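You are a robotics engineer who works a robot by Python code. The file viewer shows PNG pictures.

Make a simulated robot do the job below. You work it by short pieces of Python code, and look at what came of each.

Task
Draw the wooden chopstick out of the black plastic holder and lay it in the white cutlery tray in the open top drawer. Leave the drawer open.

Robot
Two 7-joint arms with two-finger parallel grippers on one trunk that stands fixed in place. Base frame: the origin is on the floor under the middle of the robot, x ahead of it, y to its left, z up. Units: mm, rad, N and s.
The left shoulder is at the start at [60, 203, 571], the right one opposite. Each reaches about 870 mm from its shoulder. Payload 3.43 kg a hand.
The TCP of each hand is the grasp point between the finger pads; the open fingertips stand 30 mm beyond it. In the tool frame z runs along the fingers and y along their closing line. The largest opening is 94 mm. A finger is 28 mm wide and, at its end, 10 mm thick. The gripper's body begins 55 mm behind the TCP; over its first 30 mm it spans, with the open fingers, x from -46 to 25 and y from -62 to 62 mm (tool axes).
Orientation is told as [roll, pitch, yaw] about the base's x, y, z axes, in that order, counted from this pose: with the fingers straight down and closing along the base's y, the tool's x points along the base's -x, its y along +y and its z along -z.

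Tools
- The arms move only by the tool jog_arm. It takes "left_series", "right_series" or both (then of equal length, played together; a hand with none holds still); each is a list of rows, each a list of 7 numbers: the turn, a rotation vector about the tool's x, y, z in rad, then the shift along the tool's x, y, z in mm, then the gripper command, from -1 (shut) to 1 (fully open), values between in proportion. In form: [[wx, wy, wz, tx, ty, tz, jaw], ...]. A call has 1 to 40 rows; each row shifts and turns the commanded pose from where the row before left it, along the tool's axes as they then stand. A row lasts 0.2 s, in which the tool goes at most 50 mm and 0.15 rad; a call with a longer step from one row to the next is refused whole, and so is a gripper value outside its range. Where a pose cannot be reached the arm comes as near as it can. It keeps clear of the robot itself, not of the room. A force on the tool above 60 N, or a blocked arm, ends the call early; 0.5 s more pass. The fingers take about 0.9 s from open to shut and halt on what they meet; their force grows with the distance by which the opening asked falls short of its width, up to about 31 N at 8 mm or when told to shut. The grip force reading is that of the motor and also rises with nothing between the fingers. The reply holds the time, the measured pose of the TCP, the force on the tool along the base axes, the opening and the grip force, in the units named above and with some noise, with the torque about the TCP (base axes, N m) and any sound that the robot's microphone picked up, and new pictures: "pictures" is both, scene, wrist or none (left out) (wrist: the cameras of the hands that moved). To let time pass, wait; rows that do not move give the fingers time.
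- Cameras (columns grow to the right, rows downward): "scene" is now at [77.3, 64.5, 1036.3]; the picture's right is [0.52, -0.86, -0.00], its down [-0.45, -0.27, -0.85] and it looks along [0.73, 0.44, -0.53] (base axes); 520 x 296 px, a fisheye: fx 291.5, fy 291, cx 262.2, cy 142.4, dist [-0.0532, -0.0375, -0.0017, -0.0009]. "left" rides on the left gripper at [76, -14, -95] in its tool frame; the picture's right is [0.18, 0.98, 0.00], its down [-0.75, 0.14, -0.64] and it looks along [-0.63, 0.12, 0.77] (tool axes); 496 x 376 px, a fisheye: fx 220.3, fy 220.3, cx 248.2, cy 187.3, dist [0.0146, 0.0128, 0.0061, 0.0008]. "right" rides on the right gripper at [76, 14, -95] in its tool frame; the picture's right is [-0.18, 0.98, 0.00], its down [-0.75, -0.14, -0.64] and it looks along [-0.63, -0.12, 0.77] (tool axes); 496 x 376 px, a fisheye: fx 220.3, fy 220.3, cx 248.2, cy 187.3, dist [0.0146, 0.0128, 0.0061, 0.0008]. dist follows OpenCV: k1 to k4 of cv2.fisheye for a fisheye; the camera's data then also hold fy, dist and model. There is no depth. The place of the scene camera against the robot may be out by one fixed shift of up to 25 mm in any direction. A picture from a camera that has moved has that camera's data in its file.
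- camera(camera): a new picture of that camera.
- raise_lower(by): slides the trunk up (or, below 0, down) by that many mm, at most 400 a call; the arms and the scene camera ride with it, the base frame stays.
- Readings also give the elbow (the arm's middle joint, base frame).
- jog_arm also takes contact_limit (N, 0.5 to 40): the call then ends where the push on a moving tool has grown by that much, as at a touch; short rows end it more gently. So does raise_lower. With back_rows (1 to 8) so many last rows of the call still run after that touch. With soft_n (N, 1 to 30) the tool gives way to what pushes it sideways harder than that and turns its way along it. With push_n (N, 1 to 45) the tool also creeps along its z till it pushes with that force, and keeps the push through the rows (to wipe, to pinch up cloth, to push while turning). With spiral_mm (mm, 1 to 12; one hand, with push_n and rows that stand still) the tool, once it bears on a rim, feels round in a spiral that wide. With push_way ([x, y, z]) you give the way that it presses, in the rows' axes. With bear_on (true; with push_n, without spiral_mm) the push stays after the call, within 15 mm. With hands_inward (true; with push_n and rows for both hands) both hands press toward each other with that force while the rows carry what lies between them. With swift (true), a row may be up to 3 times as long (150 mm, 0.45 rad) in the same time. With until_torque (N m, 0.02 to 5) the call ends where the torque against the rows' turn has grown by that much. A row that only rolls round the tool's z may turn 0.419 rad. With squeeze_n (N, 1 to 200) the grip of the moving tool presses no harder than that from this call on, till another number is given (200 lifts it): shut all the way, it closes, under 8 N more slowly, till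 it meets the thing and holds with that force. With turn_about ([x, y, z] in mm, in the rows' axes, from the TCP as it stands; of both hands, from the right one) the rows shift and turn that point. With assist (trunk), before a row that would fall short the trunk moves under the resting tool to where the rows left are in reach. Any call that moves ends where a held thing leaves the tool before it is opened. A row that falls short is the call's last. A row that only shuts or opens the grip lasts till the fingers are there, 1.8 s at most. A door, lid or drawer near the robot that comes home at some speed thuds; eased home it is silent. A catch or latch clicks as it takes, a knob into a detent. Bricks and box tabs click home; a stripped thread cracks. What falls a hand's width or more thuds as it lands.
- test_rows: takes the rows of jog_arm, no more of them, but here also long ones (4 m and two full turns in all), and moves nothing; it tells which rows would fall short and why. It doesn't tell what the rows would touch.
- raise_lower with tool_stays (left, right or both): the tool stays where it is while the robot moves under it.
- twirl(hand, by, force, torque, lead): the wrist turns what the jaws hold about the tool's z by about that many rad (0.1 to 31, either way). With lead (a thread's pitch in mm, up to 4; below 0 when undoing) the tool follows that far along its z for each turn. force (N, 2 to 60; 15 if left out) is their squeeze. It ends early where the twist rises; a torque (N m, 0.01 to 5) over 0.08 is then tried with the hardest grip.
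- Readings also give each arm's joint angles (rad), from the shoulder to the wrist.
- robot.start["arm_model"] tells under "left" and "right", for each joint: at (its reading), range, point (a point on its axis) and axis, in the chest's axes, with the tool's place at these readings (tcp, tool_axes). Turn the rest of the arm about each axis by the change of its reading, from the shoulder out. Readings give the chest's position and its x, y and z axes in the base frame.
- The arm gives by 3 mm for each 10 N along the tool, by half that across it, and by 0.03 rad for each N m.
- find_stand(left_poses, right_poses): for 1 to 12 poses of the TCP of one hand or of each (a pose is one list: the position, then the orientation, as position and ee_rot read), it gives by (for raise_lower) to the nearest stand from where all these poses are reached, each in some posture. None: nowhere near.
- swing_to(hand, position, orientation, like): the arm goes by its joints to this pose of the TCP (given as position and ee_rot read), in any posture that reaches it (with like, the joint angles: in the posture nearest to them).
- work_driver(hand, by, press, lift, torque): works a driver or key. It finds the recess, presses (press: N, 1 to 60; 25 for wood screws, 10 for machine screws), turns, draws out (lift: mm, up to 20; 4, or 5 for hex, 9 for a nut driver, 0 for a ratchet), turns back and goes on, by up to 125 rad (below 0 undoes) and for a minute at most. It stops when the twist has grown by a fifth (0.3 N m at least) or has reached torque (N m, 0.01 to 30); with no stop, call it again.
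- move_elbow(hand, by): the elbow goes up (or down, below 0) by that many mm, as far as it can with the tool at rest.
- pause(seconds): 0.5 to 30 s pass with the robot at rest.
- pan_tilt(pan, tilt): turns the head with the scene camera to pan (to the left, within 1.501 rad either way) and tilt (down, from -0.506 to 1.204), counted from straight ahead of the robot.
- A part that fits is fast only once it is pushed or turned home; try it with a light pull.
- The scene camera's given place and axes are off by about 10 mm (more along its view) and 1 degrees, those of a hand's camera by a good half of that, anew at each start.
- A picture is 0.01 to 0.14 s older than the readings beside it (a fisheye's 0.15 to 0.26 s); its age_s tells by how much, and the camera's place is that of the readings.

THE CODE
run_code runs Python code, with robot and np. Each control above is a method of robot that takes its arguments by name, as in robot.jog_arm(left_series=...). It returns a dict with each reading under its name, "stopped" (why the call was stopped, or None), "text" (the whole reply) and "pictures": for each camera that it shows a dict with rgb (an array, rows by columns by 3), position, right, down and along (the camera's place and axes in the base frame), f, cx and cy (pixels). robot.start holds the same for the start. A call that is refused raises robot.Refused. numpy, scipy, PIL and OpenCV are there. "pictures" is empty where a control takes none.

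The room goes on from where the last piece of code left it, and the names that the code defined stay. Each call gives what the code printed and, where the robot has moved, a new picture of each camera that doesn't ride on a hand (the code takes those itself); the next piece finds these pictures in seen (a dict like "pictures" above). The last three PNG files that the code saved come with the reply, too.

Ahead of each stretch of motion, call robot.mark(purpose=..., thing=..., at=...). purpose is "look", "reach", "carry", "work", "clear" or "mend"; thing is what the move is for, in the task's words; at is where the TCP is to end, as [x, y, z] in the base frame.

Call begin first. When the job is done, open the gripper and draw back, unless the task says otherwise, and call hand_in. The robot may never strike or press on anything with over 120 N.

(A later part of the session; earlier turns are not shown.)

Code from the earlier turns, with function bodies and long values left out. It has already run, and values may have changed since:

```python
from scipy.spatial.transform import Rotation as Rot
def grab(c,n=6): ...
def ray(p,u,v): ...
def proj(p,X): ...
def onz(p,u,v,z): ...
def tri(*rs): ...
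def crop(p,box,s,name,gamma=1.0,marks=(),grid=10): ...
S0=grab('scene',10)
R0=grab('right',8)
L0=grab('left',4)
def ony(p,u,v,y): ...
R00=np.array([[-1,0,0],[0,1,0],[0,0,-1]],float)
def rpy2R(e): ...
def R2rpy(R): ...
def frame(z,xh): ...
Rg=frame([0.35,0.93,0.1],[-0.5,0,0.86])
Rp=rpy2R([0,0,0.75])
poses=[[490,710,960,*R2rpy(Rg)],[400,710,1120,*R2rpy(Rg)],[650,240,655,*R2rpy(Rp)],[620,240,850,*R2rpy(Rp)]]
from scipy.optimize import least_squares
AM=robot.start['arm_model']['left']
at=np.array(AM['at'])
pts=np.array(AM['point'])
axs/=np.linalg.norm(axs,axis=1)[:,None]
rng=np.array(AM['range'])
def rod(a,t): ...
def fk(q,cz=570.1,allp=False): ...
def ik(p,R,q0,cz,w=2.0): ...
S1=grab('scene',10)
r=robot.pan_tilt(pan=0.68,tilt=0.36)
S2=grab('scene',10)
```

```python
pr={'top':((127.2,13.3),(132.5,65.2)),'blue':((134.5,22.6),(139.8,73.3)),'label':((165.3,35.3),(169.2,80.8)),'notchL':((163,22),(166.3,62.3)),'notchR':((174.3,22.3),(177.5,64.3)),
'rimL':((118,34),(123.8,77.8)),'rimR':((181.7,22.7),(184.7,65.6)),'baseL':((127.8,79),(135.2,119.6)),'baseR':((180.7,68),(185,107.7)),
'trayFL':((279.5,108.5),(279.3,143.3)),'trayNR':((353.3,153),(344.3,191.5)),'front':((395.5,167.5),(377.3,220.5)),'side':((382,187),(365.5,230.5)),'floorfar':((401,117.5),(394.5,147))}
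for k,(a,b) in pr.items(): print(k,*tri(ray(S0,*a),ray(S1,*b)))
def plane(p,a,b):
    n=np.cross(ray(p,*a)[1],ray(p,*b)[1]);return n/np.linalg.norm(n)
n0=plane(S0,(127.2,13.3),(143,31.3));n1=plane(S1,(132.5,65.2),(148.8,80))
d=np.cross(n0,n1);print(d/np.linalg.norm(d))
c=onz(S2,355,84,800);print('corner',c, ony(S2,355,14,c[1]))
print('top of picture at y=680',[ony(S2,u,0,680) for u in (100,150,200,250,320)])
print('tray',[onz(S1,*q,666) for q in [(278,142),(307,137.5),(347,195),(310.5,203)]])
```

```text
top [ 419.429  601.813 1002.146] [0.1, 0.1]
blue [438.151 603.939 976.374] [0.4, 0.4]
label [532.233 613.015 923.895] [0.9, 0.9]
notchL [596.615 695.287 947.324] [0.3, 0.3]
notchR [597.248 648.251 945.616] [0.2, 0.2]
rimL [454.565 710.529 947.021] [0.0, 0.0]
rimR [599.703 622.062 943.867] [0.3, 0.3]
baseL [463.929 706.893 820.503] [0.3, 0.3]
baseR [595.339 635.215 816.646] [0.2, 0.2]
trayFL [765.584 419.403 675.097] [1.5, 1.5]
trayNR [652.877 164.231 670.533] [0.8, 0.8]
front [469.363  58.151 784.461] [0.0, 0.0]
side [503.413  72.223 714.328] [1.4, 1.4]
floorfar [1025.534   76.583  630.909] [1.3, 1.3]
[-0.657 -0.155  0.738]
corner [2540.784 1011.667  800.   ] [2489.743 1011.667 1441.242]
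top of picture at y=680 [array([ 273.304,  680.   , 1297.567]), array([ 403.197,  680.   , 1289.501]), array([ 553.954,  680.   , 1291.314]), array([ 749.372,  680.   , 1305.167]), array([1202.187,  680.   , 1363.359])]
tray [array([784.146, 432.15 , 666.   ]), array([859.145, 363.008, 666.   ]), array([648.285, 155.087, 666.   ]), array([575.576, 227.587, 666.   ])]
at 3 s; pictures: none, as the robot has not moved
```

```python
from scipy.spatial.transform import Slerp, RotationSpline
from scipy.interpolate import CubicSpline
def pose(r): return np.array(r['left_position'],float),rpy2R(r['left_ee_rot'])
def torows(p0,R0_,seq):
    rows=[];p=np.array(p0,float);R=R0_
    for (p1,R1,j) in seq:
        rows.append([*map(float,Rot.from_matrix(R.T@R1).as_rotvec()),*map(float,R.T@(p1-p)),float(j)]);p,R=p1,R1
    return rows
def path(keys,n,ease=True):
    ps=np.array([k[0] for k in keys],float);Rs=Rot.from_matrix([k[1] for k in keys]);js=[k[2] for k in keys]
    ds=[max(np.linalg.norm(ps[i+1]-ps[i]),300*(Rs[i].inv()*Rs[i+1]).magnitude(),1e-3) for i in range(len(keys)-1)]
    t=np.r_[0,np.cumsum(ds)];t/=t[-1]
    cs=CubicSpline(t,ps,bc_type='natural');rs=Slerp(t,Rs)
    w=np.ones(n)
    if ease and n>=5: w[0]=w[-1]=.4;w[1]=w[-2]=.8
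    s=np.clip(np.cumsum(w)/w.sum(),0,1)
    return [(cs(x),rs(x).as_matrix(),float(np.interp(x,t,js))) for x in s]
def jaw(w): return w/47-1
def sim(seq,q,cz=690,every=2):
    q=np.array(q)
    for i,(p,R,j) in enumerate(seq):
        q,e,er=ik(p,R,q,cz);a=fk(q,cz,True)[2]
        if i%every==0 or i==len(seq)-1: print(i,p.round(),q.round(2),round(e,1),'elb',a[3].round(),'wr',a[5].round())
cur=r;p0,Rc=pose(r)
u=np.array([-0.64,-0.2,0.74]);G=np.array([452,622,975.])
Rg=frame([0.28,0.96,0],u)
pre=G-Rg[:,2]*110
Rm=frame([0.55,0.8,-0.12],[-0.7,0.2,0.68]);pm=np.array([325,500,985.])
seq1=path([(p0,Rc,1),(pm,Rm,jaw(60))],15)
seq2=path([(pm,Rm,jaw(60)),(pre,Rg,jaw(45))],6)
sim(seq1+seq2,r['left_joint angles'])
rows=torows(p0,Rc,seq1+seq2);print(np.abs(np.array(rows)).max(0))
print(robot.test_rows(left_series=rows))
def handcam(p,R):
    pp,RR=np.array(robot.start['left_position']),rpy2R(robot.start['left_ee_rot'])
    c=dict(L0);c['position']=p+R@RR.T@(L0['position']-pp)
    for k in('right','down','along'):c[k]=R@RR.T@L0[k]
    return c
for p,R in((pm,Rm),(pre,Rg)):
    c=handcam(p,R);print(c['position'],proj(c,G+35*u),proj(c,G-45*u))
```

```text
0 [156. 475. 966.] [ 1.22 -0.45  0.19  1.38 -0.13  1.86 -1.13] 0.0 elb [  26.  208. 1035.] wr [ 157.  465. 1171.]
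2 [179. 478. 969.] [ 1.19 -0.52  0.27  1.47 -0.22  1.68 -1.18] 0.0 elb [  17.  187. 1033.] wr [ 179.  427. 1167.]
4 [205. 482. 972.] [ 1.15 -0.59  0.34  1.58 -0.32  1.46 -1.23] 0.0 elb [   5.  164. 1030.] wr [ 196.  387. 1153.]
6 [231. 486. 975.] [ 1.11 -0.65  0.39  1.72 -0.42  1.21 -1.28] 0.0 elb [  -8.  144. 1024.] wr [ 206.  355. 1131.]
8 [257. 490. 978.] [ 1.09 -0.71  0.42  1.85 -0.54  0.95 -1.3 ] 0.0 elb [ -20.  129. 1019.] wr [ 211.  333. 1101.]
10 [283. 494. 980.] [ 1.09 -0.75  0.43  1.99 -0.68  0.65 -1.31] 0.0 elb [ -25.  115. 1014.] wr [ 212.  322. 1067.]
12 [309. 498. 983.] [ 1.18 -0.79  0.44  2.11 -0.83  0.3  -1.3 ] 0.0 elb [ -11.   96. 1011.] wr [ 211.  325. 1031.]
14 [325. 500. 985.] [ 1.33 -0.83  0.46  2.16 -0.88  0.02 -1.3 ] 0.0 elb [  20.   76. 1009.] wr [ 210.  332. 1010.]
16 [351. 504. 982.] [ 1.6  -0.89  0.63  2.13 -0.82 -0.02 -1.24] 0.0 elb [  89.   52. 1000.] wr [ 251.  327. 1002.]
18 [395. 512. 978.] [ 1.93 -1.02  0.83  2.03 -0.73  0.02 -1.15] 0.0 elb [183.  34. 966.] wr [321. 321. 986.]
20 [421. 516. 975.] [ 2.07 -1.09  0.92  1.95 -0.69  0.09 -1.1 ] 0.0 elb [226.  34. 942.] wr [364. 320. 975.]
[ 0.115  0.069  0.082 13.141 12.659 14.132  0.978]
{'stopped': None, 'text': 'every row is in reach', 'every row is in reach': '', 'pictures': {}}
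[ 220.662  463.401 1036.799] [284.524  99.912] [257.964 126.486]
[ 339.534  441.313 1026.007] [256.308  83.683] [242.245 141.012]
at 3 s; pictures: scene
```

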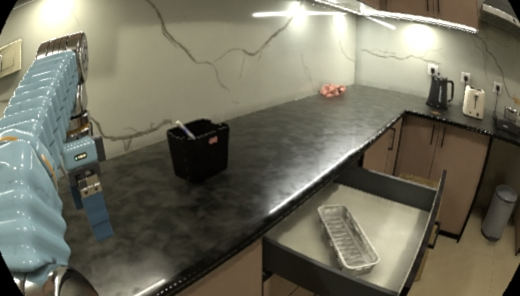

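```python
Rg=frame([0.25,0.97,0],u);pre=G-Rg[:,2]*80
Rm=frame([0.22,0.92,-0.32],[-0.75,0.2,0.62]);pm=np.array([335,520,985.])
seq1=path([(p0,Rc,1),(pm,Rm,jaw(60))],13)
seq2=path([(pm,Rm,jaw(60)),(pre,Rg,jaw(45))],6)
sim(seq1+seq2,r['left_joint angles'])
rows=torows(p0,Rc,seq1+seq2);print(np.linalg.norm(np.array(rows)[:,:3],axis=1).max())
print(robot.test_rows(left_series=rows)['text'])
for p,R in((pm,Rm),(pre,Rg)):
    c=handcam(p,R);print(c['position'],proj(c,G+35*u),proj(c,G-45*u))
```

```text
0 [157. 475. 966.] [ 1.23 -0.44  0.2   1.38 -0.13  1.86 -1.12] 0.0 elb [  27.  210. 1035.] wr [ 159.  466. 1171.]
2 [186. 483. 970.] [ 1.22 -0.48  0.32  1.43 -0.24  1.71 -1.13] 0.0 elb [  26.  197. 1035.] wr [ 193.  433. 1168.]
4 [219. 491. 973.] [ 1.21 -0.52  0.43  1.52 -0.37  1.52 -1.14] 0.0 elb [  24.  182. 1034.] wr [ 225.  398. 1156.]
6 [251. 499. 976.] [ 1.21 -0.55  0.52  1.61 -0.51  1.31 -1.14] 0.0 elb [  23.  168. 1033.] wr [ 250.  368. 1134.]
8 [283. 507. 980.] [ 1.23 -0.58  0.6   1.72 -0.66  1.09 -1.12] 0.0 elb [  24.  155. 1031.] wr [ 269.  346. 1106.]
10 [316. 515. 983.] [ 1.29 -0.62  0.67  1.83 -0.84  0.85 -1.07] 0.0 elb [  32.  142. 1030.] wr [ 283.  333. 1072.]
12 [335. 520. 985.] [ 1.35 -0.64  0.7   1.89 -0.97  0.69 -1.  ] 0.0 elb [  43.  131. 1028.] wr [ 290.  331. 1051.]
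14 [361. 527. 982.] [ 1.51 -0.65  0.82  1.9  -1.1   0.61 -0.89] 0.0 elb [  74.  124. 1027.] wr [ 316.  333. 1030.]
16 [406. 538. 978.] [ 1.8  -0.72  1.01  1.89 -1.32  0.48 -0.66] 0.0 elb [ 138.  108. 1013.] wr [357. 339. 996.]
18 [432. 545. 975.] [ 1.97 -0.8   1.09  1.87 -1.49  0.41 -0.47] 0.0 elb [180.  99. 997.] wr [381. 346. 975.]
0.13096321132968064
every row is in reach
[ 249.547  459.083 1047.417] [321.4   151.303] [289.548 172.993]
[ 352.297  467.03  1025.444] [257.663  92.232] [241.501 155.494]
at 3 s; pictures: scene
```

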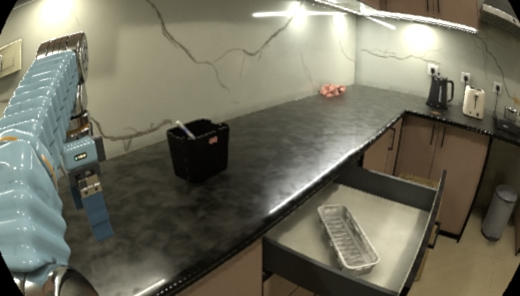

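```python
def show(r):
    print({k:r[k] for k in r if k.startswith('left') or k in('stopped','t','sound','chest position')})
cmd=[p0,Rc]
def go(seq,**kw):
    global cur
    rows=torows(cmd[0],cmd[1],seq)
    cur=robot.jog_arm(left_series=rows,**kw)
    if cur['stopped']: cmd[:]=pose(cur)
    else: cmd[:]=[seq[-1][0],seq[-1][1]]
    print(cur['text'] if cur['stopped'] else '');show(cur)
    p,R=pose(cur);print('err',p-seq[-1][0],Rot.from_matrix(R@seq[-1][1].T).as_rotvec())
    return cur
robot.mark(purpose='reach',thing='wooden chopstick',at=[448,605,975])
go(seq1)
L1=grab('left',8)
crop(L1,(0,0,496,376),3,'a.png',0.7,grid=20)
crop(L1,(240,120,370,250),9,'b.png',0.6)
```

```text
{'stopped': None, 't': 7.1, 'left_position': [336.0, 520.7, 986.5], 'left_ee_rot': [1.162, 0.611, -0.476], 'left_force': [0.0, 0.5, -0.1], 'left_moment': [0.0, -0.01, 0.0], 'left_gripper_width': 61.2, 'left_gripper_force': 0.1, 'left_joint angles': [1.349, -0.641, 0.698, 1.887, -0.96, 0.689, -1.009], 'left_elbow': [42.5, 130.2, 1028.3], "left joints allow a turn about the tool's z of": [2.094, -5.585], 'chest position': [1.1, 0.0, 690.0]}
err [1.  0.7 1.5] [-0.006  0.     0.003]
at 7 s; pictures: scene, a.png, b.png
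```

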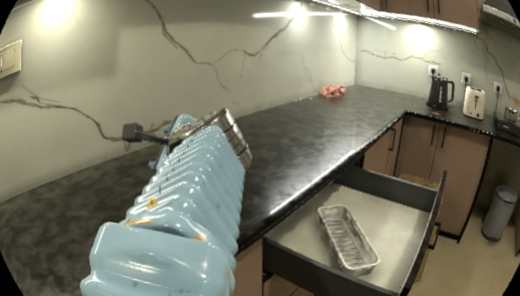

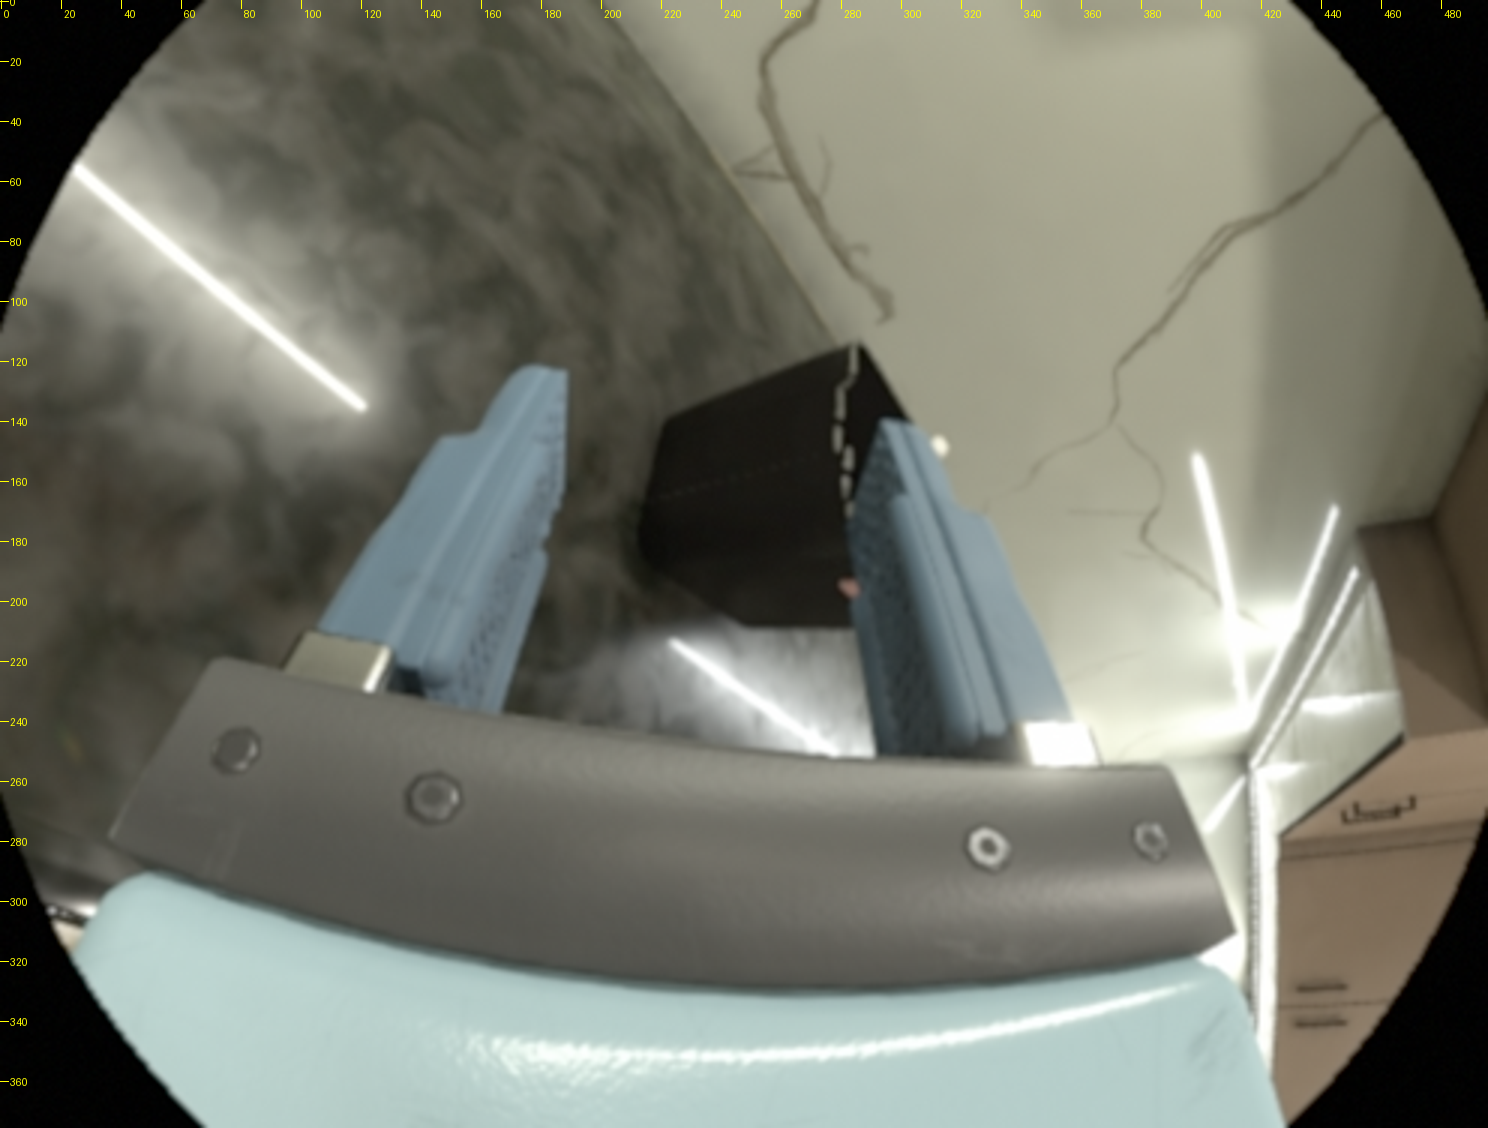

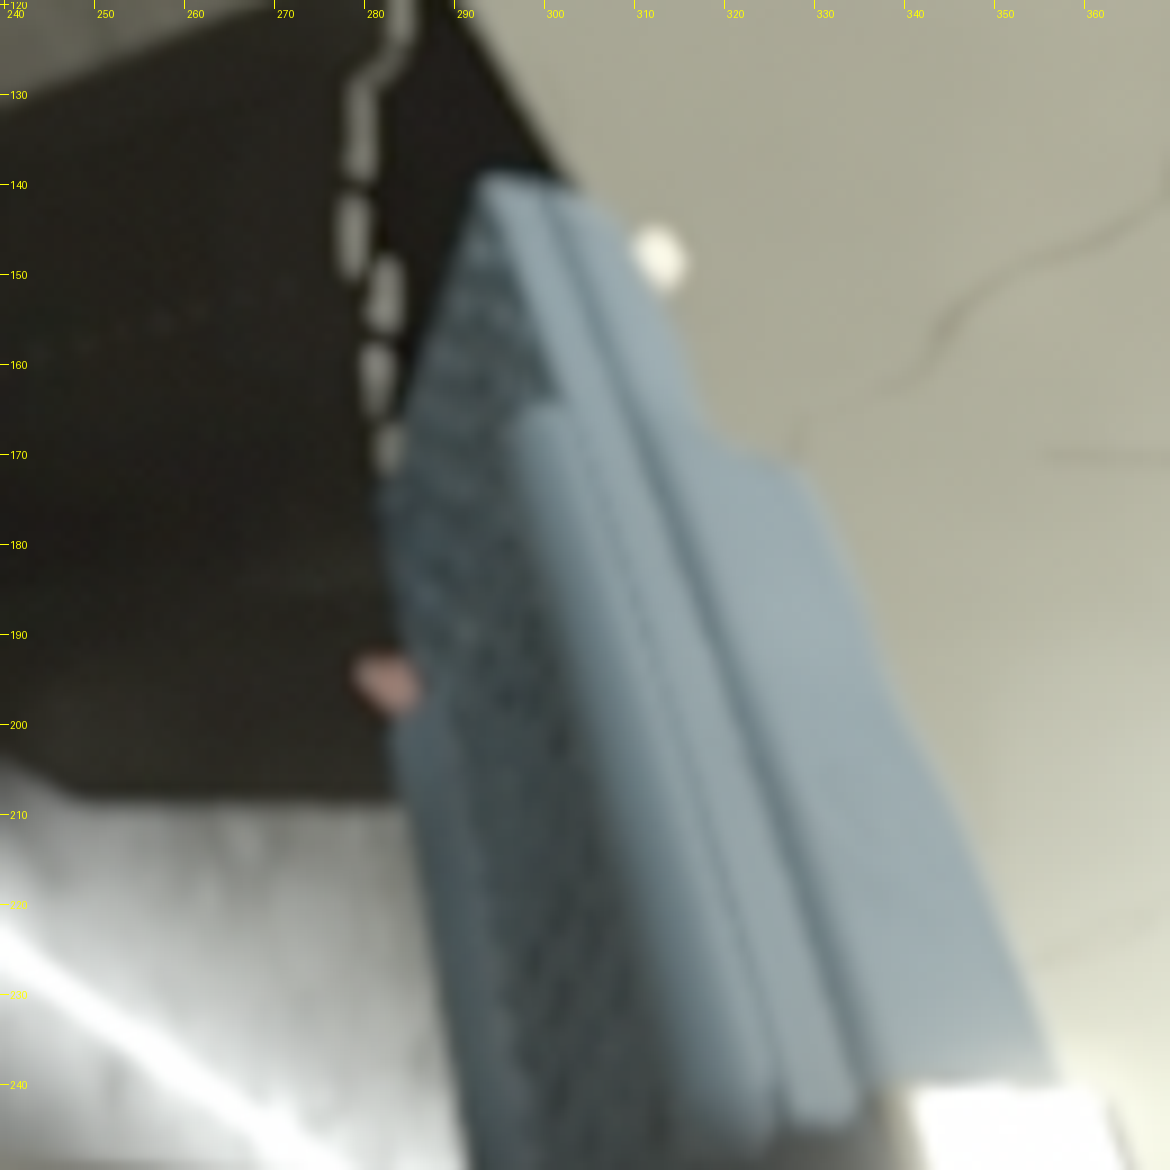

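```python
lp={'top':(312.7,148.3),'rimL':(285,113.5),'baseL':(221.5,139),'baseR':(247,208.5)}
for k,v in lp.items(): print(k,*tri(ray(S0,*pr[k][0]),ray(S1,*pr[k][1]),ray(L1,*v)))
print(ray(L1,312.7,148.3))
p,R=pose(cur)
for s in(-1,1):
    for x in (14,-14): print(s,x,proj(L1,p+R@[x,s*30.6,30]),proj(L0,np.array(robot.start['left_position'])+rpy2R(robot.start['left_ee_rot'])@[x,s*47,30]))
```

```text
top [429.162 619.827 996.861] [4.5, 1.4, 5.4]
rimL [463.39  732.369 940.339] [5.1, 3.4, 7.9]
baseL [462.149 711.377 817.785] [4.5, 3.8, 8.3]
baseR [593.677 638.002 812.328] [5.1, 4.6, 9.7]
(array([ 249.,  460., 1049.]), array([ 0.721,  0.654, -0.23 ]))
-1 14 [207.436 131.2  ] [180.251 125.574]
-1 -14 [204.267 167.196] [179.65  161.968]
1 14 [300.781 146.843] [321.972 149.591]
1 -14 [288.767 179.717] [308.265 181.445]
at 7 s; pictures: none, as the robot has not moved
```

```python
PL1=pose(cur)
G=np.array([451,627,973.]);pre=G-Rg[:,2]*82
go(path([(cmd[0],cmd[1],jaw(60)),(pre,Rg,jaw(45))],6))
L2=grab('left',8);PL2=pose(cur)
crop(L2,(0,0,496,376),3,'a.png',0.7,grid=20)
crop(L2,(170,60,330,240),7,'b.png',0.6)
```

```text
{'stopped': None, 't': 8.8, 'left_position': [428.8, 548.0, 973.2], 'left_ee_rot': [1.57, 0.91, -0.251], 'left_force': [-0.4, -0.2, -0.9], 'left_moment': [0.0, 0.01, -0.04], 'left_gripper_width': 46.0, 'left_gripper_force': 0.0, 'left_joint angles': [1.99, -0.822, 1.061, 1.876, -1.487, 0.365, -0.457], 'left_elbow': [184.2, 96.0, 992.5], "left joints allow a turn about the tool's z of": [2.443, -5.585], 'chest position': [1.3, 0.0, 689.8]}
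err [-1.735  0.405  0.2  ] [-0.002 -0.004  0.002]
at 9 s; pictures: scene, a.png, b.png
```

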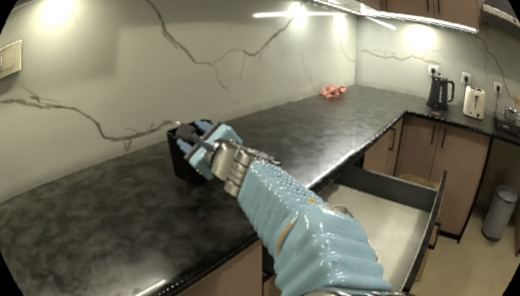

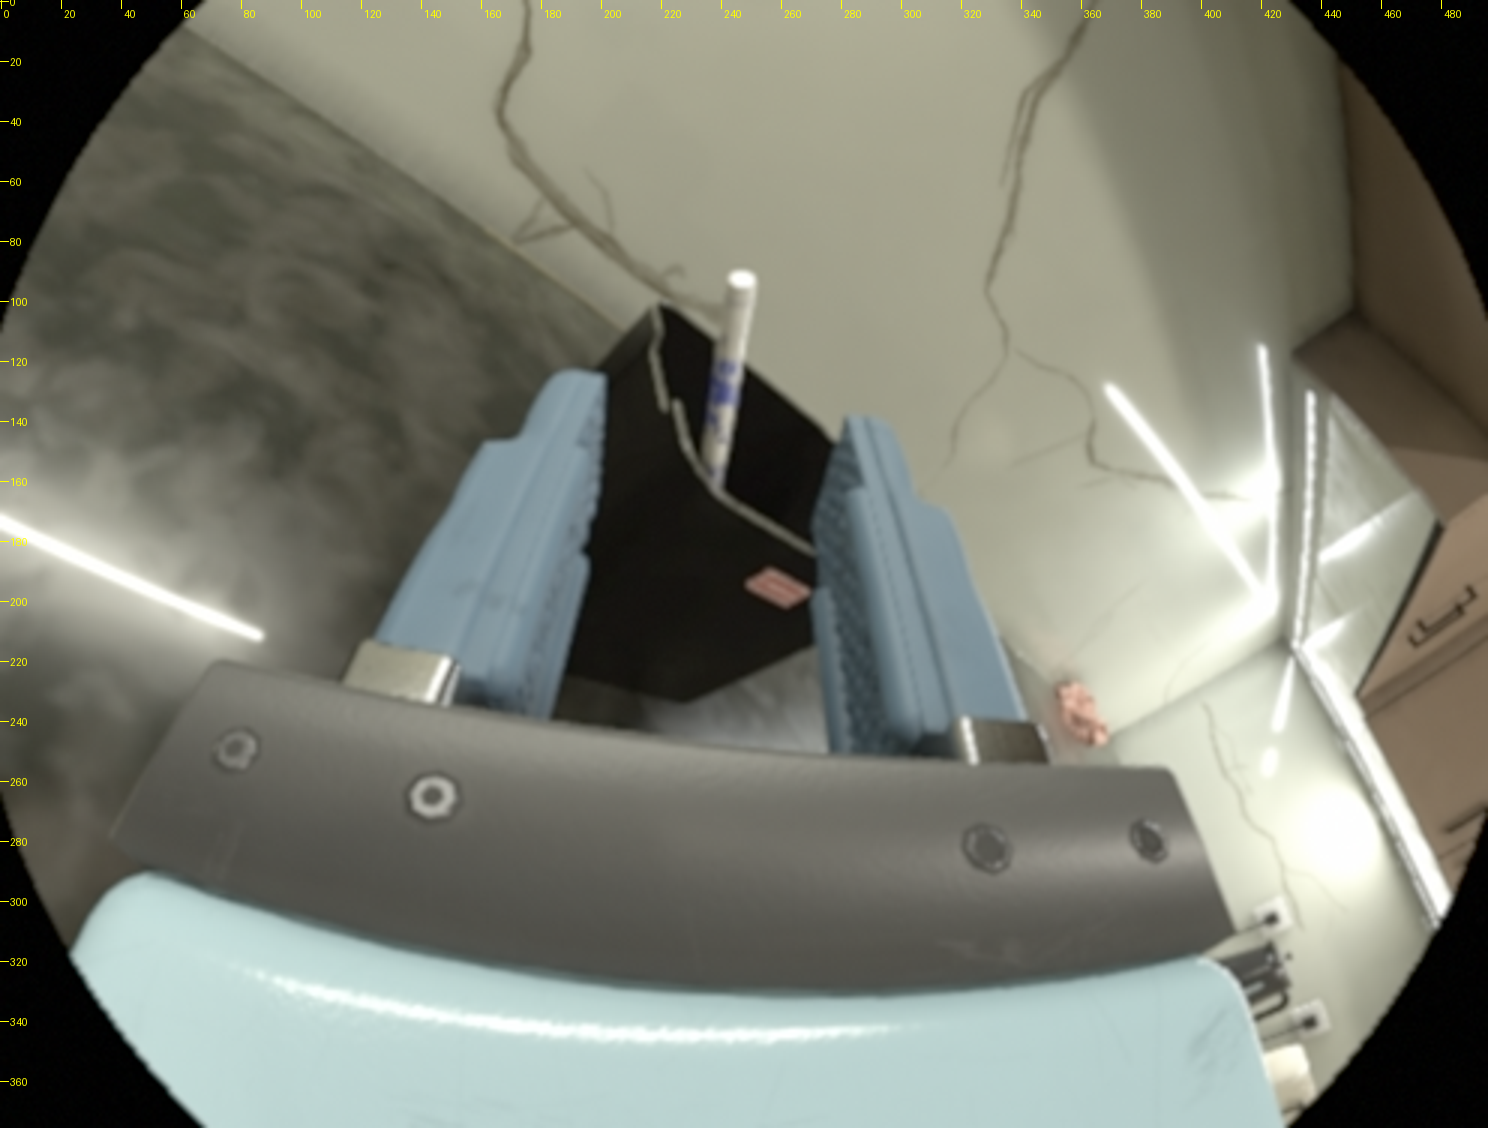

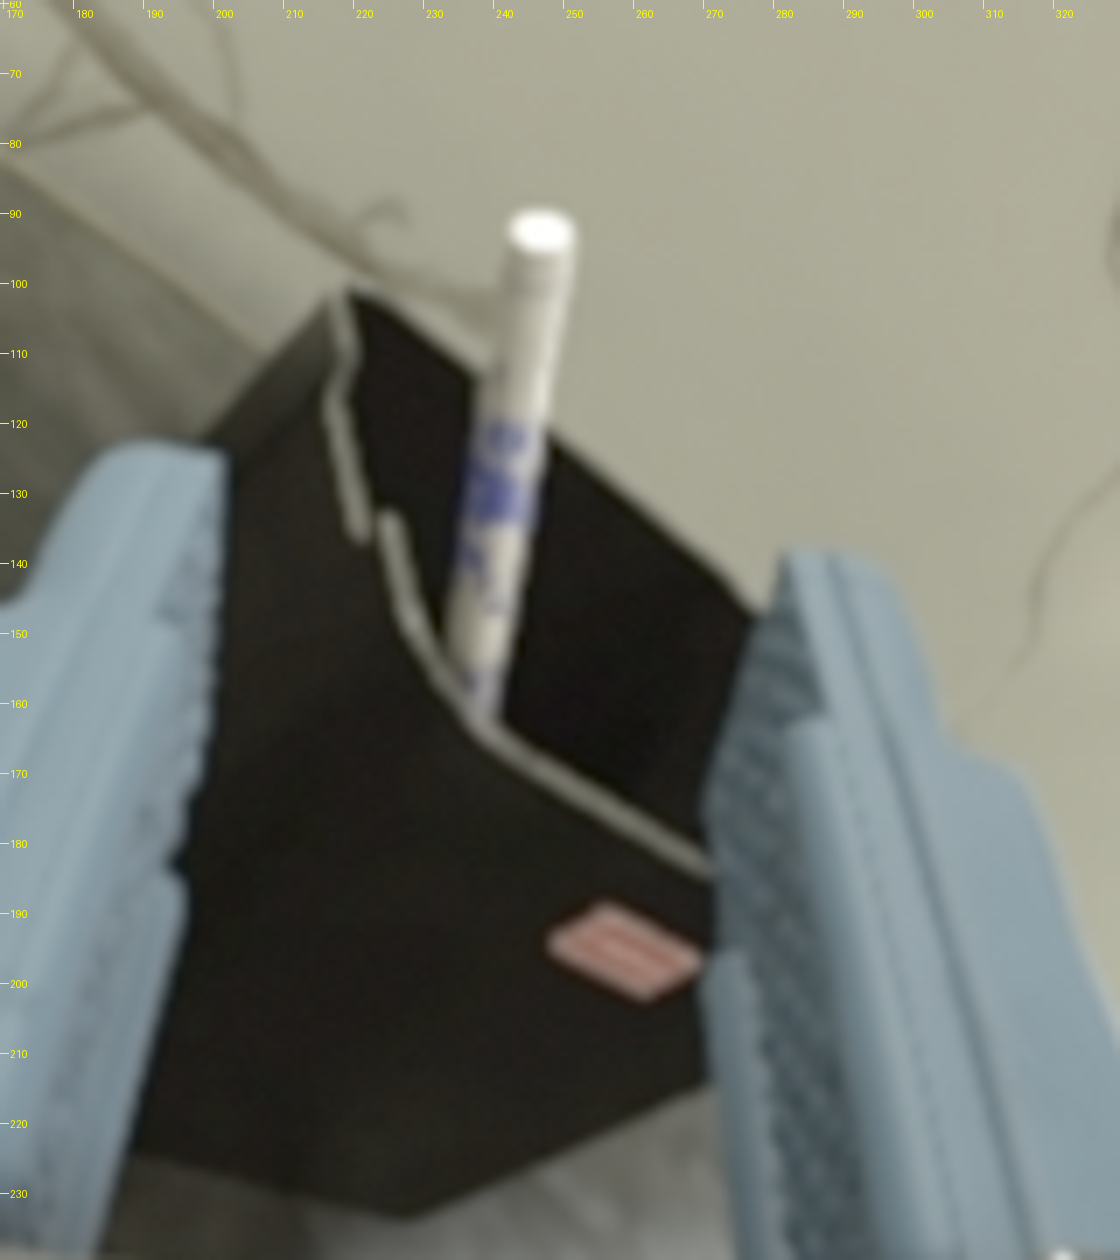

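```python
crop(L0,(140,100,350,200),6,'a.png',0.5)
PL0=pose(robot.start)
views={'S0':S0,'S1':S1,'S2':S2,'L0':L0,'L1':L1,'L2':L2,'R0':R0}
tool={'L0':PL0,'L1':PL1,'L2':PL2}
obs={k:{'S0':a,'S1':b} for k,(a,b) in pr.items()}
for k,v in lp.items(): obs[k]['L1']=v
obs['top']['L2']=(246.8,92.5);obs['blue']['L2']=(240.7,129.5);obs['label']['L2']=(258.8,195.5);obs['baseR']['L2']=(228,234)
obs['notchN']={'S0':(134,33),'S1':(139,80),'L1':(282.3,148.5),'L2':(225,133)}
obs['tri']={'S0':(82,72),'S2':(125.5,150),'L1':(244.5,57),'L2':(171,79.5)}
obs['elb']={'S2':(196,62),'L1':(380,178),'L2':(363,153)}
obs['cloth']={'S0':(292,13),'S2':(332,90.5),'L2':(360,237),'R0':(452,321)}
obs['front']['R0']=(457,150.5);obs['trayFL']['R0']=(480.5,204)
obs['fb']={'S0':(369.5,240),'S1':(355,272.5),'R0':(389.5,100)}
obs['ffb']={'S0':(285.5,87),'R0':(460.5,239.5)}
sig={'rimL':3,'baseL':3,'baseR':2,'cloth':1.5,'elb':1.5,'trayFL':1.5,'top':.5}
fing=[('L2',[14,-23,30],(201.5,124)),('L2',[14,23,30],(281.3,138.2)),('L2',[-14,23,30],(270,175)),
('L1',[14,-30.6,30],(188.5,123)),('L1',[14,30.6,30],(292.5,138.7)),('L1',[-14,30.6,30],(281.3,175)),
('L0',[14,-47,30],(162,121)),('L0',[14,47,30],(318.5,145)),('L0',[-14,47,30],(307,177)),('L0',[-14,-47,30],(163,160))]
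def corr(p,e,dr=np.zeros(3)):
    M=np.column_stack([p['right'],p['down'],p['along']]);c=dict(p)
    c['position']=p['position']+M@e[:3];M=M@Rot.from_rotvec(e[3:6]+dr).as_matrix()
    c['right'],c['down'],c['along']=M.T;return c
def bundle():
    global C,X,E
    vn=list(views);pn=list(obs)
    X0=[tri(*[ray(views[v],*q) for v,q in obs[k].items()])[0] for k in pn]
    def un(x):
        E={'S':x[:6],'L':x[6:12],'R':x[12:18]};dr=x[18:18+3*len(vn)].reshape(-1,3)
        return E,dr,{v:corr(views[v],E[v[0]],dr[i]) for i,v in enumerate(vn)},dict(zip(pn,x[18+3*len(vn):].reshape(-1,3)))
    def f(x):
        E,dr,C,X=un(x);res=[E['S']/[12,12,16,.017,.017,.017],E['L']/[6,6,9,.01,.01,.01],E['R']/[6,6,9,.01,.01,.01],dr.ravel()/.0025]
        for k in pn:
            for v,q in obs[k].items():res.append((proj(C[v],X[k])-q)/sig.get(k,.8))
        for v,t,q in fing: res.append((proj(C[v],tool[v][0]+tool[v][1]@t)-q)/1.3)
        return np.concatenate(res)
    s=least_squares(f,np.r_[np.zeros(18+3*len(vn)),np.ravel(X0)],x_scale='jac',loss='soft_l1')
    E,dr,C,X=un(s.x);print(s.cost,E)
    for k in pn: print(k,X[k].round(1),{v:(proj(C[v],X[k])-q).round(1).tolist() for v,q in obs[k].items()})
    print([(proj(C[v],tool[v][0]+tool[v][1]@t)-q).round(1).tolist() for v,t,q in fing])
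bundle()
N=np.array([plane(C['S0'],(127.2,13.3),(143,31.3)),plane(C['S1'],(132.5,65.2),(148.8,80)),plane(C['L2'],(246.8,92.5),(237,156))])
d=np.linalg.svd(N);print(d[1],d[2][-1])
for k in('top','blue','notchN'):print(k,PL2[1].T@(X[k]-PL2[0]))
```

```text
53.8285203908256 {'S': array([ 2.406,  0.437,  4.864, -0.001, -0.001, -0.006]), 'L': array([ 5.854,  1.458, 13.964, -0.002,  0.004,  0.007]), 'R': array([ 0.055,  0.236, -2.079, -0.   , -0.002,  0.004])}
top [430.1 616.6 995.6] {'S0': [0.1, 0.1], 'S1': [-0.2, -0.1], 'L1': [0.2, 0.0], 'L2': [-0.1, 0.0]}
blue [455.9 625.1 967.9] {'S0': [0.8, 0.2], 'S1': [0.6, -0.7], 'L2': [-0.3, -0.3]}
label [549.7 633.1 914.3] {'S0': [-0.2, 0.2], 'S1': [0.1, -0.2], 'L2': [0.0, 0.1]}
notchL [613.1 715.  939. ] {'S0': [0.1, -0.0], 'S1': [-0.1, 0.0]}
notchR [613.7 666.4 937.5] {'S0': [0.1, -0.0], 'S1': [-0.1, 0.0]}
rimL [473.2 740.9 936.6] {'S0': [0.2, 0.1], 'S1': [-0.3, -0.6], 'L1': [-0.3, 0.1]}
rimR [616.2 639.3 935.9] {'S0': [0.1, -0.0], 'S1': [-0.1, 0.0]}
baseL [479.9 731.3 806.1] {'S0': [0.1, 0.2], 'S1': [-0.3, -0.2], 'L1': [0.0, 0.1]}
baseR [605.  645.9 806.9] {'S0': [-0.1, 0.3], 'S1': [-0.3, 0.8], 'L1': [0.9, 0.5], 'L2': [-0.1, -0.2]}
trayFL [779.9 427.1 665.1] {'S0': [0.5, -0.1], 'S1': [-0.8, 0.6], 'R0': [0.1, 0.4]}
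trayNR [677.8 168.9 654. ] {'S0': [-0.3, -0.1], 'S1': [0.3, 0.1]}
front [488.1  58.7 772.2] {'S0': [-0.0, 0.2], 'S1': [0.1, -0.3], 'R0': [0.0, -0.0]}
side [522.1  72.9 700.7] {'S0': [-0.6, -0.2], 'S1': [0.7, 0.2]}
floorfar [1071.2   80.2  610.6] {'S0': [0.3, 0.1], 'S1': [-0.4, -0.1]}
notchN [473.4 665.8 938.1] {'S0': [-1.0, 0.3], 'S1': [-0.6, -0.2], 'L1': [0.0, 0.2], 'L2': [0.2, 0.3]}
tri [ 452.7 1011.3  812.8] {'S0': [-0.4, -0.5], 'S2': [0.4, 0.2], 'L1': [-0.6, -0.3], 'L2': [0.5, 0.1]}
elb [ 850.2  830.4 1081.7] {'S2': [40.7, 1.4], 'L1': [-0.3, 0.1], 'L2': [0.3, -8.2]}
cloth [1870.7  924.5  831.9] {'S0': [-0.3, -0.6], 'S2': [-0.2, -0.2], 'L2': [-0.6, 0.6], 'R0': [-0.2, 0.2]}
fb [488.5  58.2 589. ] {'S0': [-0.1, -0.1], 'S1': [0.1, 0.1], 'R0': [-0.0, -0.0]}
ffb [1049.3  545.7  622.9] {'S0': [0.0, -0.1], 'R0': [-0.0, -0.1]}
[[-1.0, 2.1], [-2.2, -0.1], [-1.8, 0.5], [2.3, -0.2], [1.9, 0.3], [0.6, 0.9], [0.5, -2.9], [0.6, -2.3], [-2.4, 1.4], [0.6, -1.7]]
[1.726 0.146 0.007] [ 0.671  0.23  -0.705]
top [27.319  1.352 66.762]
blue [-8.558  2.381 81.44 ]
notchN [-36.321 -10.448 125.233]
at 9 s; pictures: a.png
```

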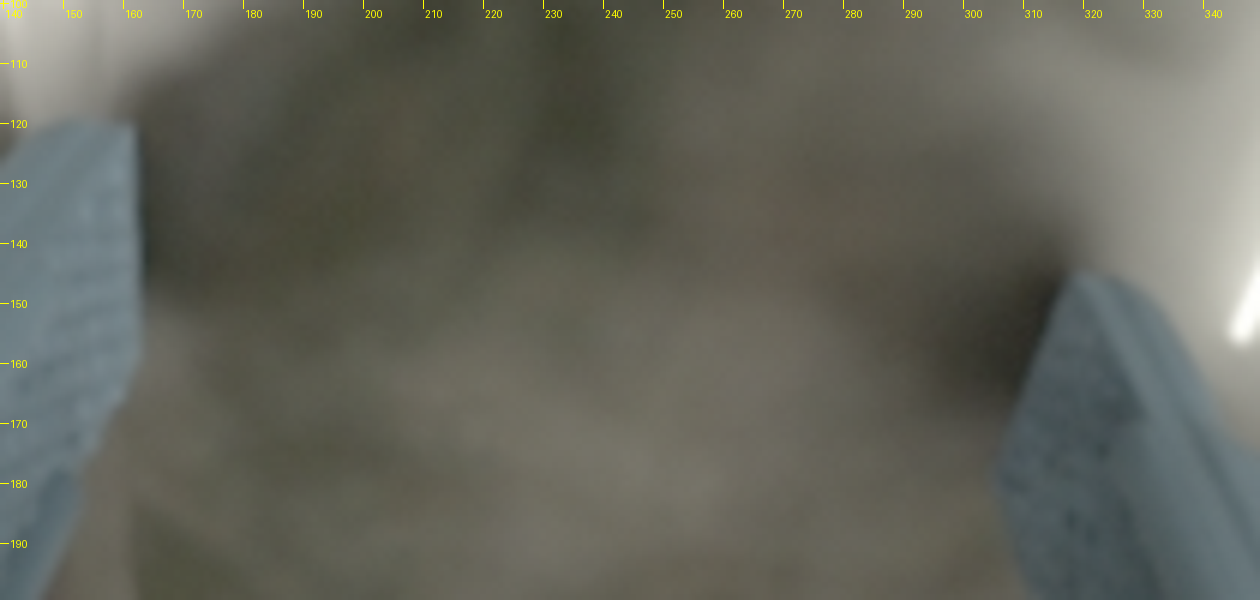

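```python
del obs['elb']
import io,contextlib
with contextlib.redirect_stdout(io.StringIO()): bundle()
N=np.array([plane(C['S0'],(127.2,13.3),(143,31.3)),plane(C['S1'],(132.5,65.2),(148.8,80)),2*plane(C['L2'],(246.8,92.5),(237,156))])
d=np.linalg.svd(N)[2][-1];d*=-np.sign(d[2]);top=X['top'].copy();print(E,top,d)
G=top+42*d;Rg=frame([0.22,0.975,0],-d);Tg=G-20*Rg[:,2]
print(Tg,Rg.T@d)
robot.mark(purpose='reach',thing='wooden chopstick',at=Tg.tolist())
go(path([(cmd[0],cmd[1],jaw(45)),(Tg,Rg,jaw(30))],6))
L3=grab('left',8);PL3=pose(cur);c=corr(L3,E['L'])
crop(L3,(170,70,330,250),7,'b.png',0.6,marks=[proj(c,top+s*d) for s in(0,20,42,60,80)])
```

```text
{'S': array([ 1.945, -0.02 ,  6.45 ,  0.   , -0.001, -0.007]), 'L': array([ 5.479,  1.285, 13.938, -0.003,  0.005,  0.01 ]), 'R': array([ 1.184,  1.111, -2.167, -0.001,  0.   ,  0.003])} [430.169 616.265 995.753] [ 0.673  0.237 -0.7  ]
[454.052 606.693 966.339] [-0.925  0.     0.379]

{'stopped': None, 't': 10.5, 'left_position': [453.6, 607.6, 965.8], 'left_ee_rot': [1.564, 0.862, -0.222], 'left_force': [-0.3, 0.3, 0.1], 'left_moment': [0.01, 0.02, 0.0], 'left_gripper_width': 31.0, 'left_gripper_force': 0.0, 'left_joint angles': [2.215, -0.707, 1.239, 1.709, -1.538, 0.414, -0.386], 'left_elbow': [216.2, 150.8, 994.4], "left joints allow a turn about the tool's z of": [2.618, -3.316], 'chest position': [1.4, 0.1, 689.8]}
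err [-0.452  0.907 -0.539] [-0.004  0.004  0.005]
at 11 s; pictures: scene, b.png
```

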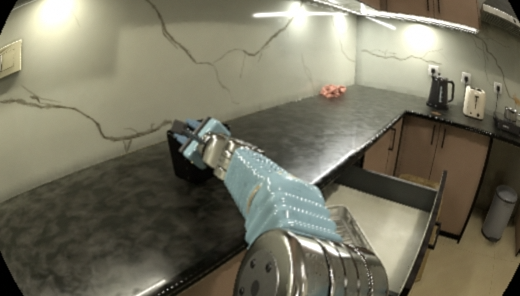

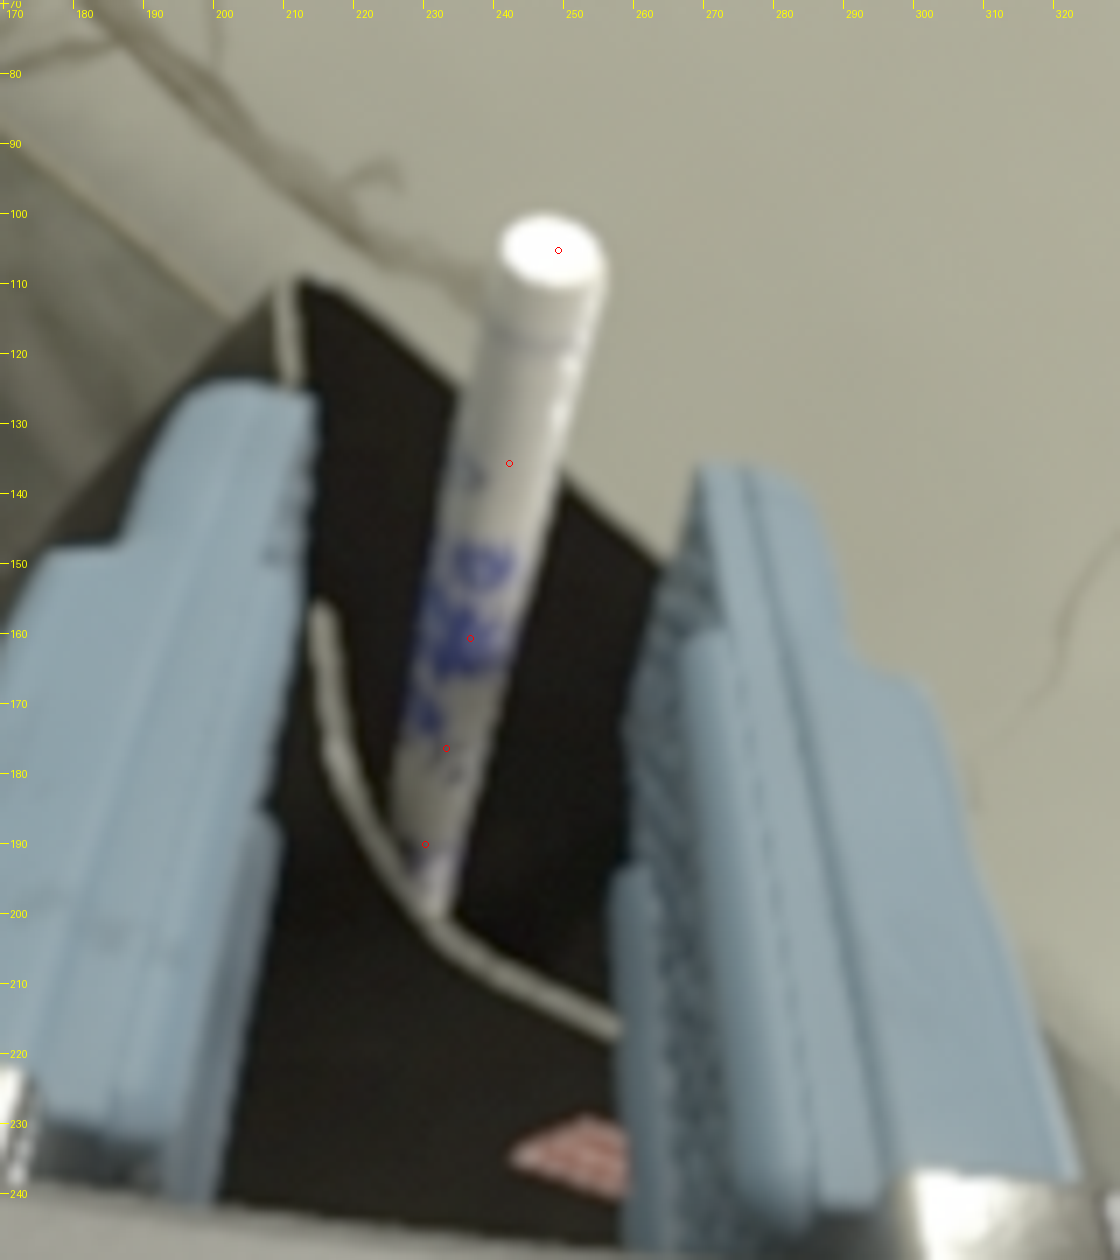

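```python
go([(Tg,Rg,-1),(Tg,Rg,-1)],squeeze_n=25)
L4=grab('left',6);PL4=pose(cur);c=corr(L4,E['L'])
crop(L4,(170,70,330,250),7,'b.png',0.6,marks=[proj(c,top+s*d) for s in(0,20,42,60,80)])
Tu=Tg+[-60,-22,168]
seq=path([(Tg,Rg,-1),(Tg+[-38,-14,70],Rg,-1),(Tu,Rg,-1)],11)
sim(seq,cur['left_joint angles'])
print(robot.test_rows(left_series=torows(cmd[0],cmd[1],seq))['text'])
```

```text
{'stopped': None, 't': 11.9, 'left_position': [453.7, 607.6, 965.4], 'left_ee_rot': [1.571, 0.857, -0.222], 'left_force': [-0.8, -0.7, 0.5], 'left_mean force': [-0.13, -0.08, 0.0], 'left_moment': [0.01, -0.05, -0.04], 'left_gripper_width': 5.8, 'left_gripper_force': 30.5, 'left_joint angles': [2.218, -0.712, 1.237, 1.71, -1.548, 0.408, -0.367], 'left_elbow': [214.4, 153.9, 993.5], "left joints allow a turn about the tool's z of": [2.618, -3.316], 'chest position': [1.4, 0.1, 689.8]}
err [-0.352  0.907 -0.939] [-0.    -0.001 -0.   ]
0 [450. 605. 973.] [ 2.2  -0.7   1.23  1.71 -1.53  0.42 -0.41] 0.0 elb [212. 153. 997.] wr [405. 405. 973.]
2 [ 432.  599. 1002.] [ 2.08 -0.66  1.15  1.69 -1.46  0.44 -0.56] 0.0 elb [ 184.  153. 1009.] wr [ 387.  399. 1002.]
4 [ 416.  593. 1037.] [ 1.95 -0.6   1.07  1.65 -1.38  0.49 -0.74] 0.0 elb [ 155.  158. 1020.] wr [ 371.  393. 1037.]
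6 [ 405.  589. 1073.] [ 1.84 -0.54  1.02  1.57 -1.3   0.56 -0.92] 0.0 elb [ 132.  170. 1027.] wr [ 360.  389. 1073.]
8 [ 398.  586. 1111.] [ 1.77 -0.48  1.01  1.45 -1.23  0.64 -1.1 ] 0.0 elb [ 117.  186. 1031.] wr [ 352.  386. 1111.]
10 [ 394.  585. 1134.] [ 1.74 -0.44  1.02  1.36 -1.19  0.69 -1.19] 0.0 elb [ 112.  197. 1032.] wr [ 349.  385. 1134.]
every row is in reach
at 12 s; pictures: scene, b.png
```

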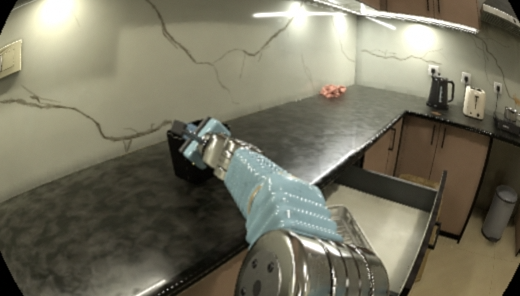

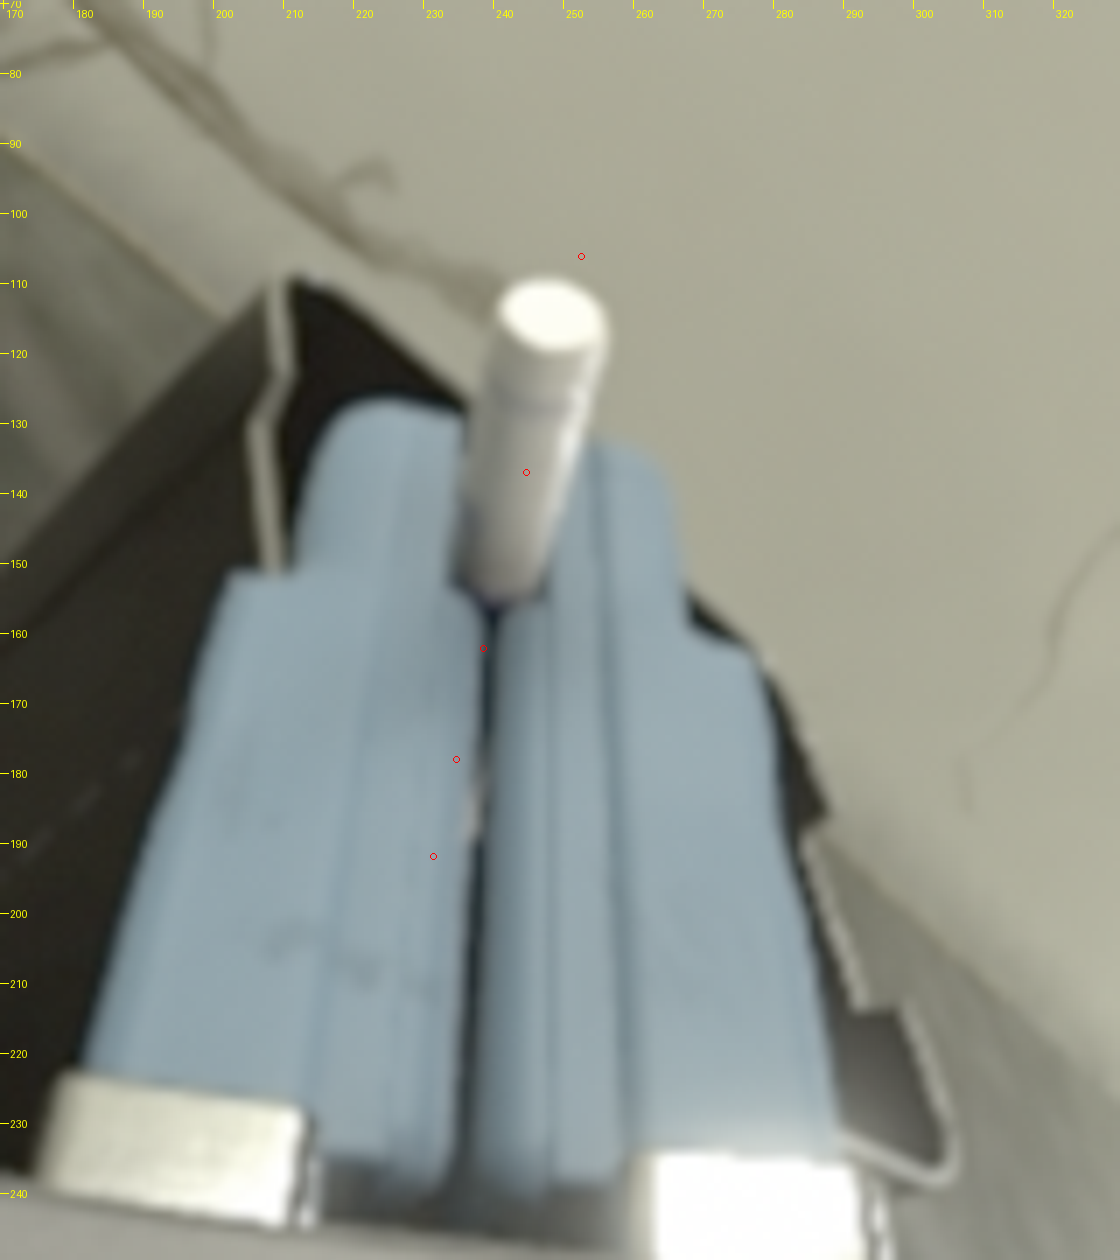

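```python
robot.mark(purpose='carry',thing='wooden chopstick',at=Tu.tolist())
go(seq)
L5=grab('left',6);PL5=pose(cur);S5=grab('scene',10);cs=corr(S5,E['S'])
tT=PL3[1].T@(top-PL3[0]);dT=PL3[1].T@d
crop(L5,(0,0,496,376),3,'a.png',0.7,grid=20)
crop(S5,(120,30,280,200),7,'b.png',0.7,marks=[proj(cs,PL5[0]+PL5[1]@(tT+s*dT)) for s in(0,100,150,200,250)])
```

```text
{'stopped': None, 't': 14.5, 'left_position': [394.6, 584.9, 1134.5], 'left_ee_rot': [1.568, 0.861, -0.224], 'left_force': [-0.3, 0.4, -0.3], 'left_moment': [-0.01, 0.0, 0.01], 'left_gripper_width': 5.7, 'left_gripper_force': 31.0, 'left_joint angles': [1.726, -0.436, 1.009, 1.354, -1.196, 0.695, -1.201], 'left_elbow': [109.8, 199.4, 1033.5], "left joints allow a turn about the tool's z of": [1.745, -5.061], 'chest position': [1.2, 0.1, 689.8]}
err [0.548 0.207 0.161] [-0.001  0.003  0.   ]
at 14 s; pictures: scene, a.png, b.png
```

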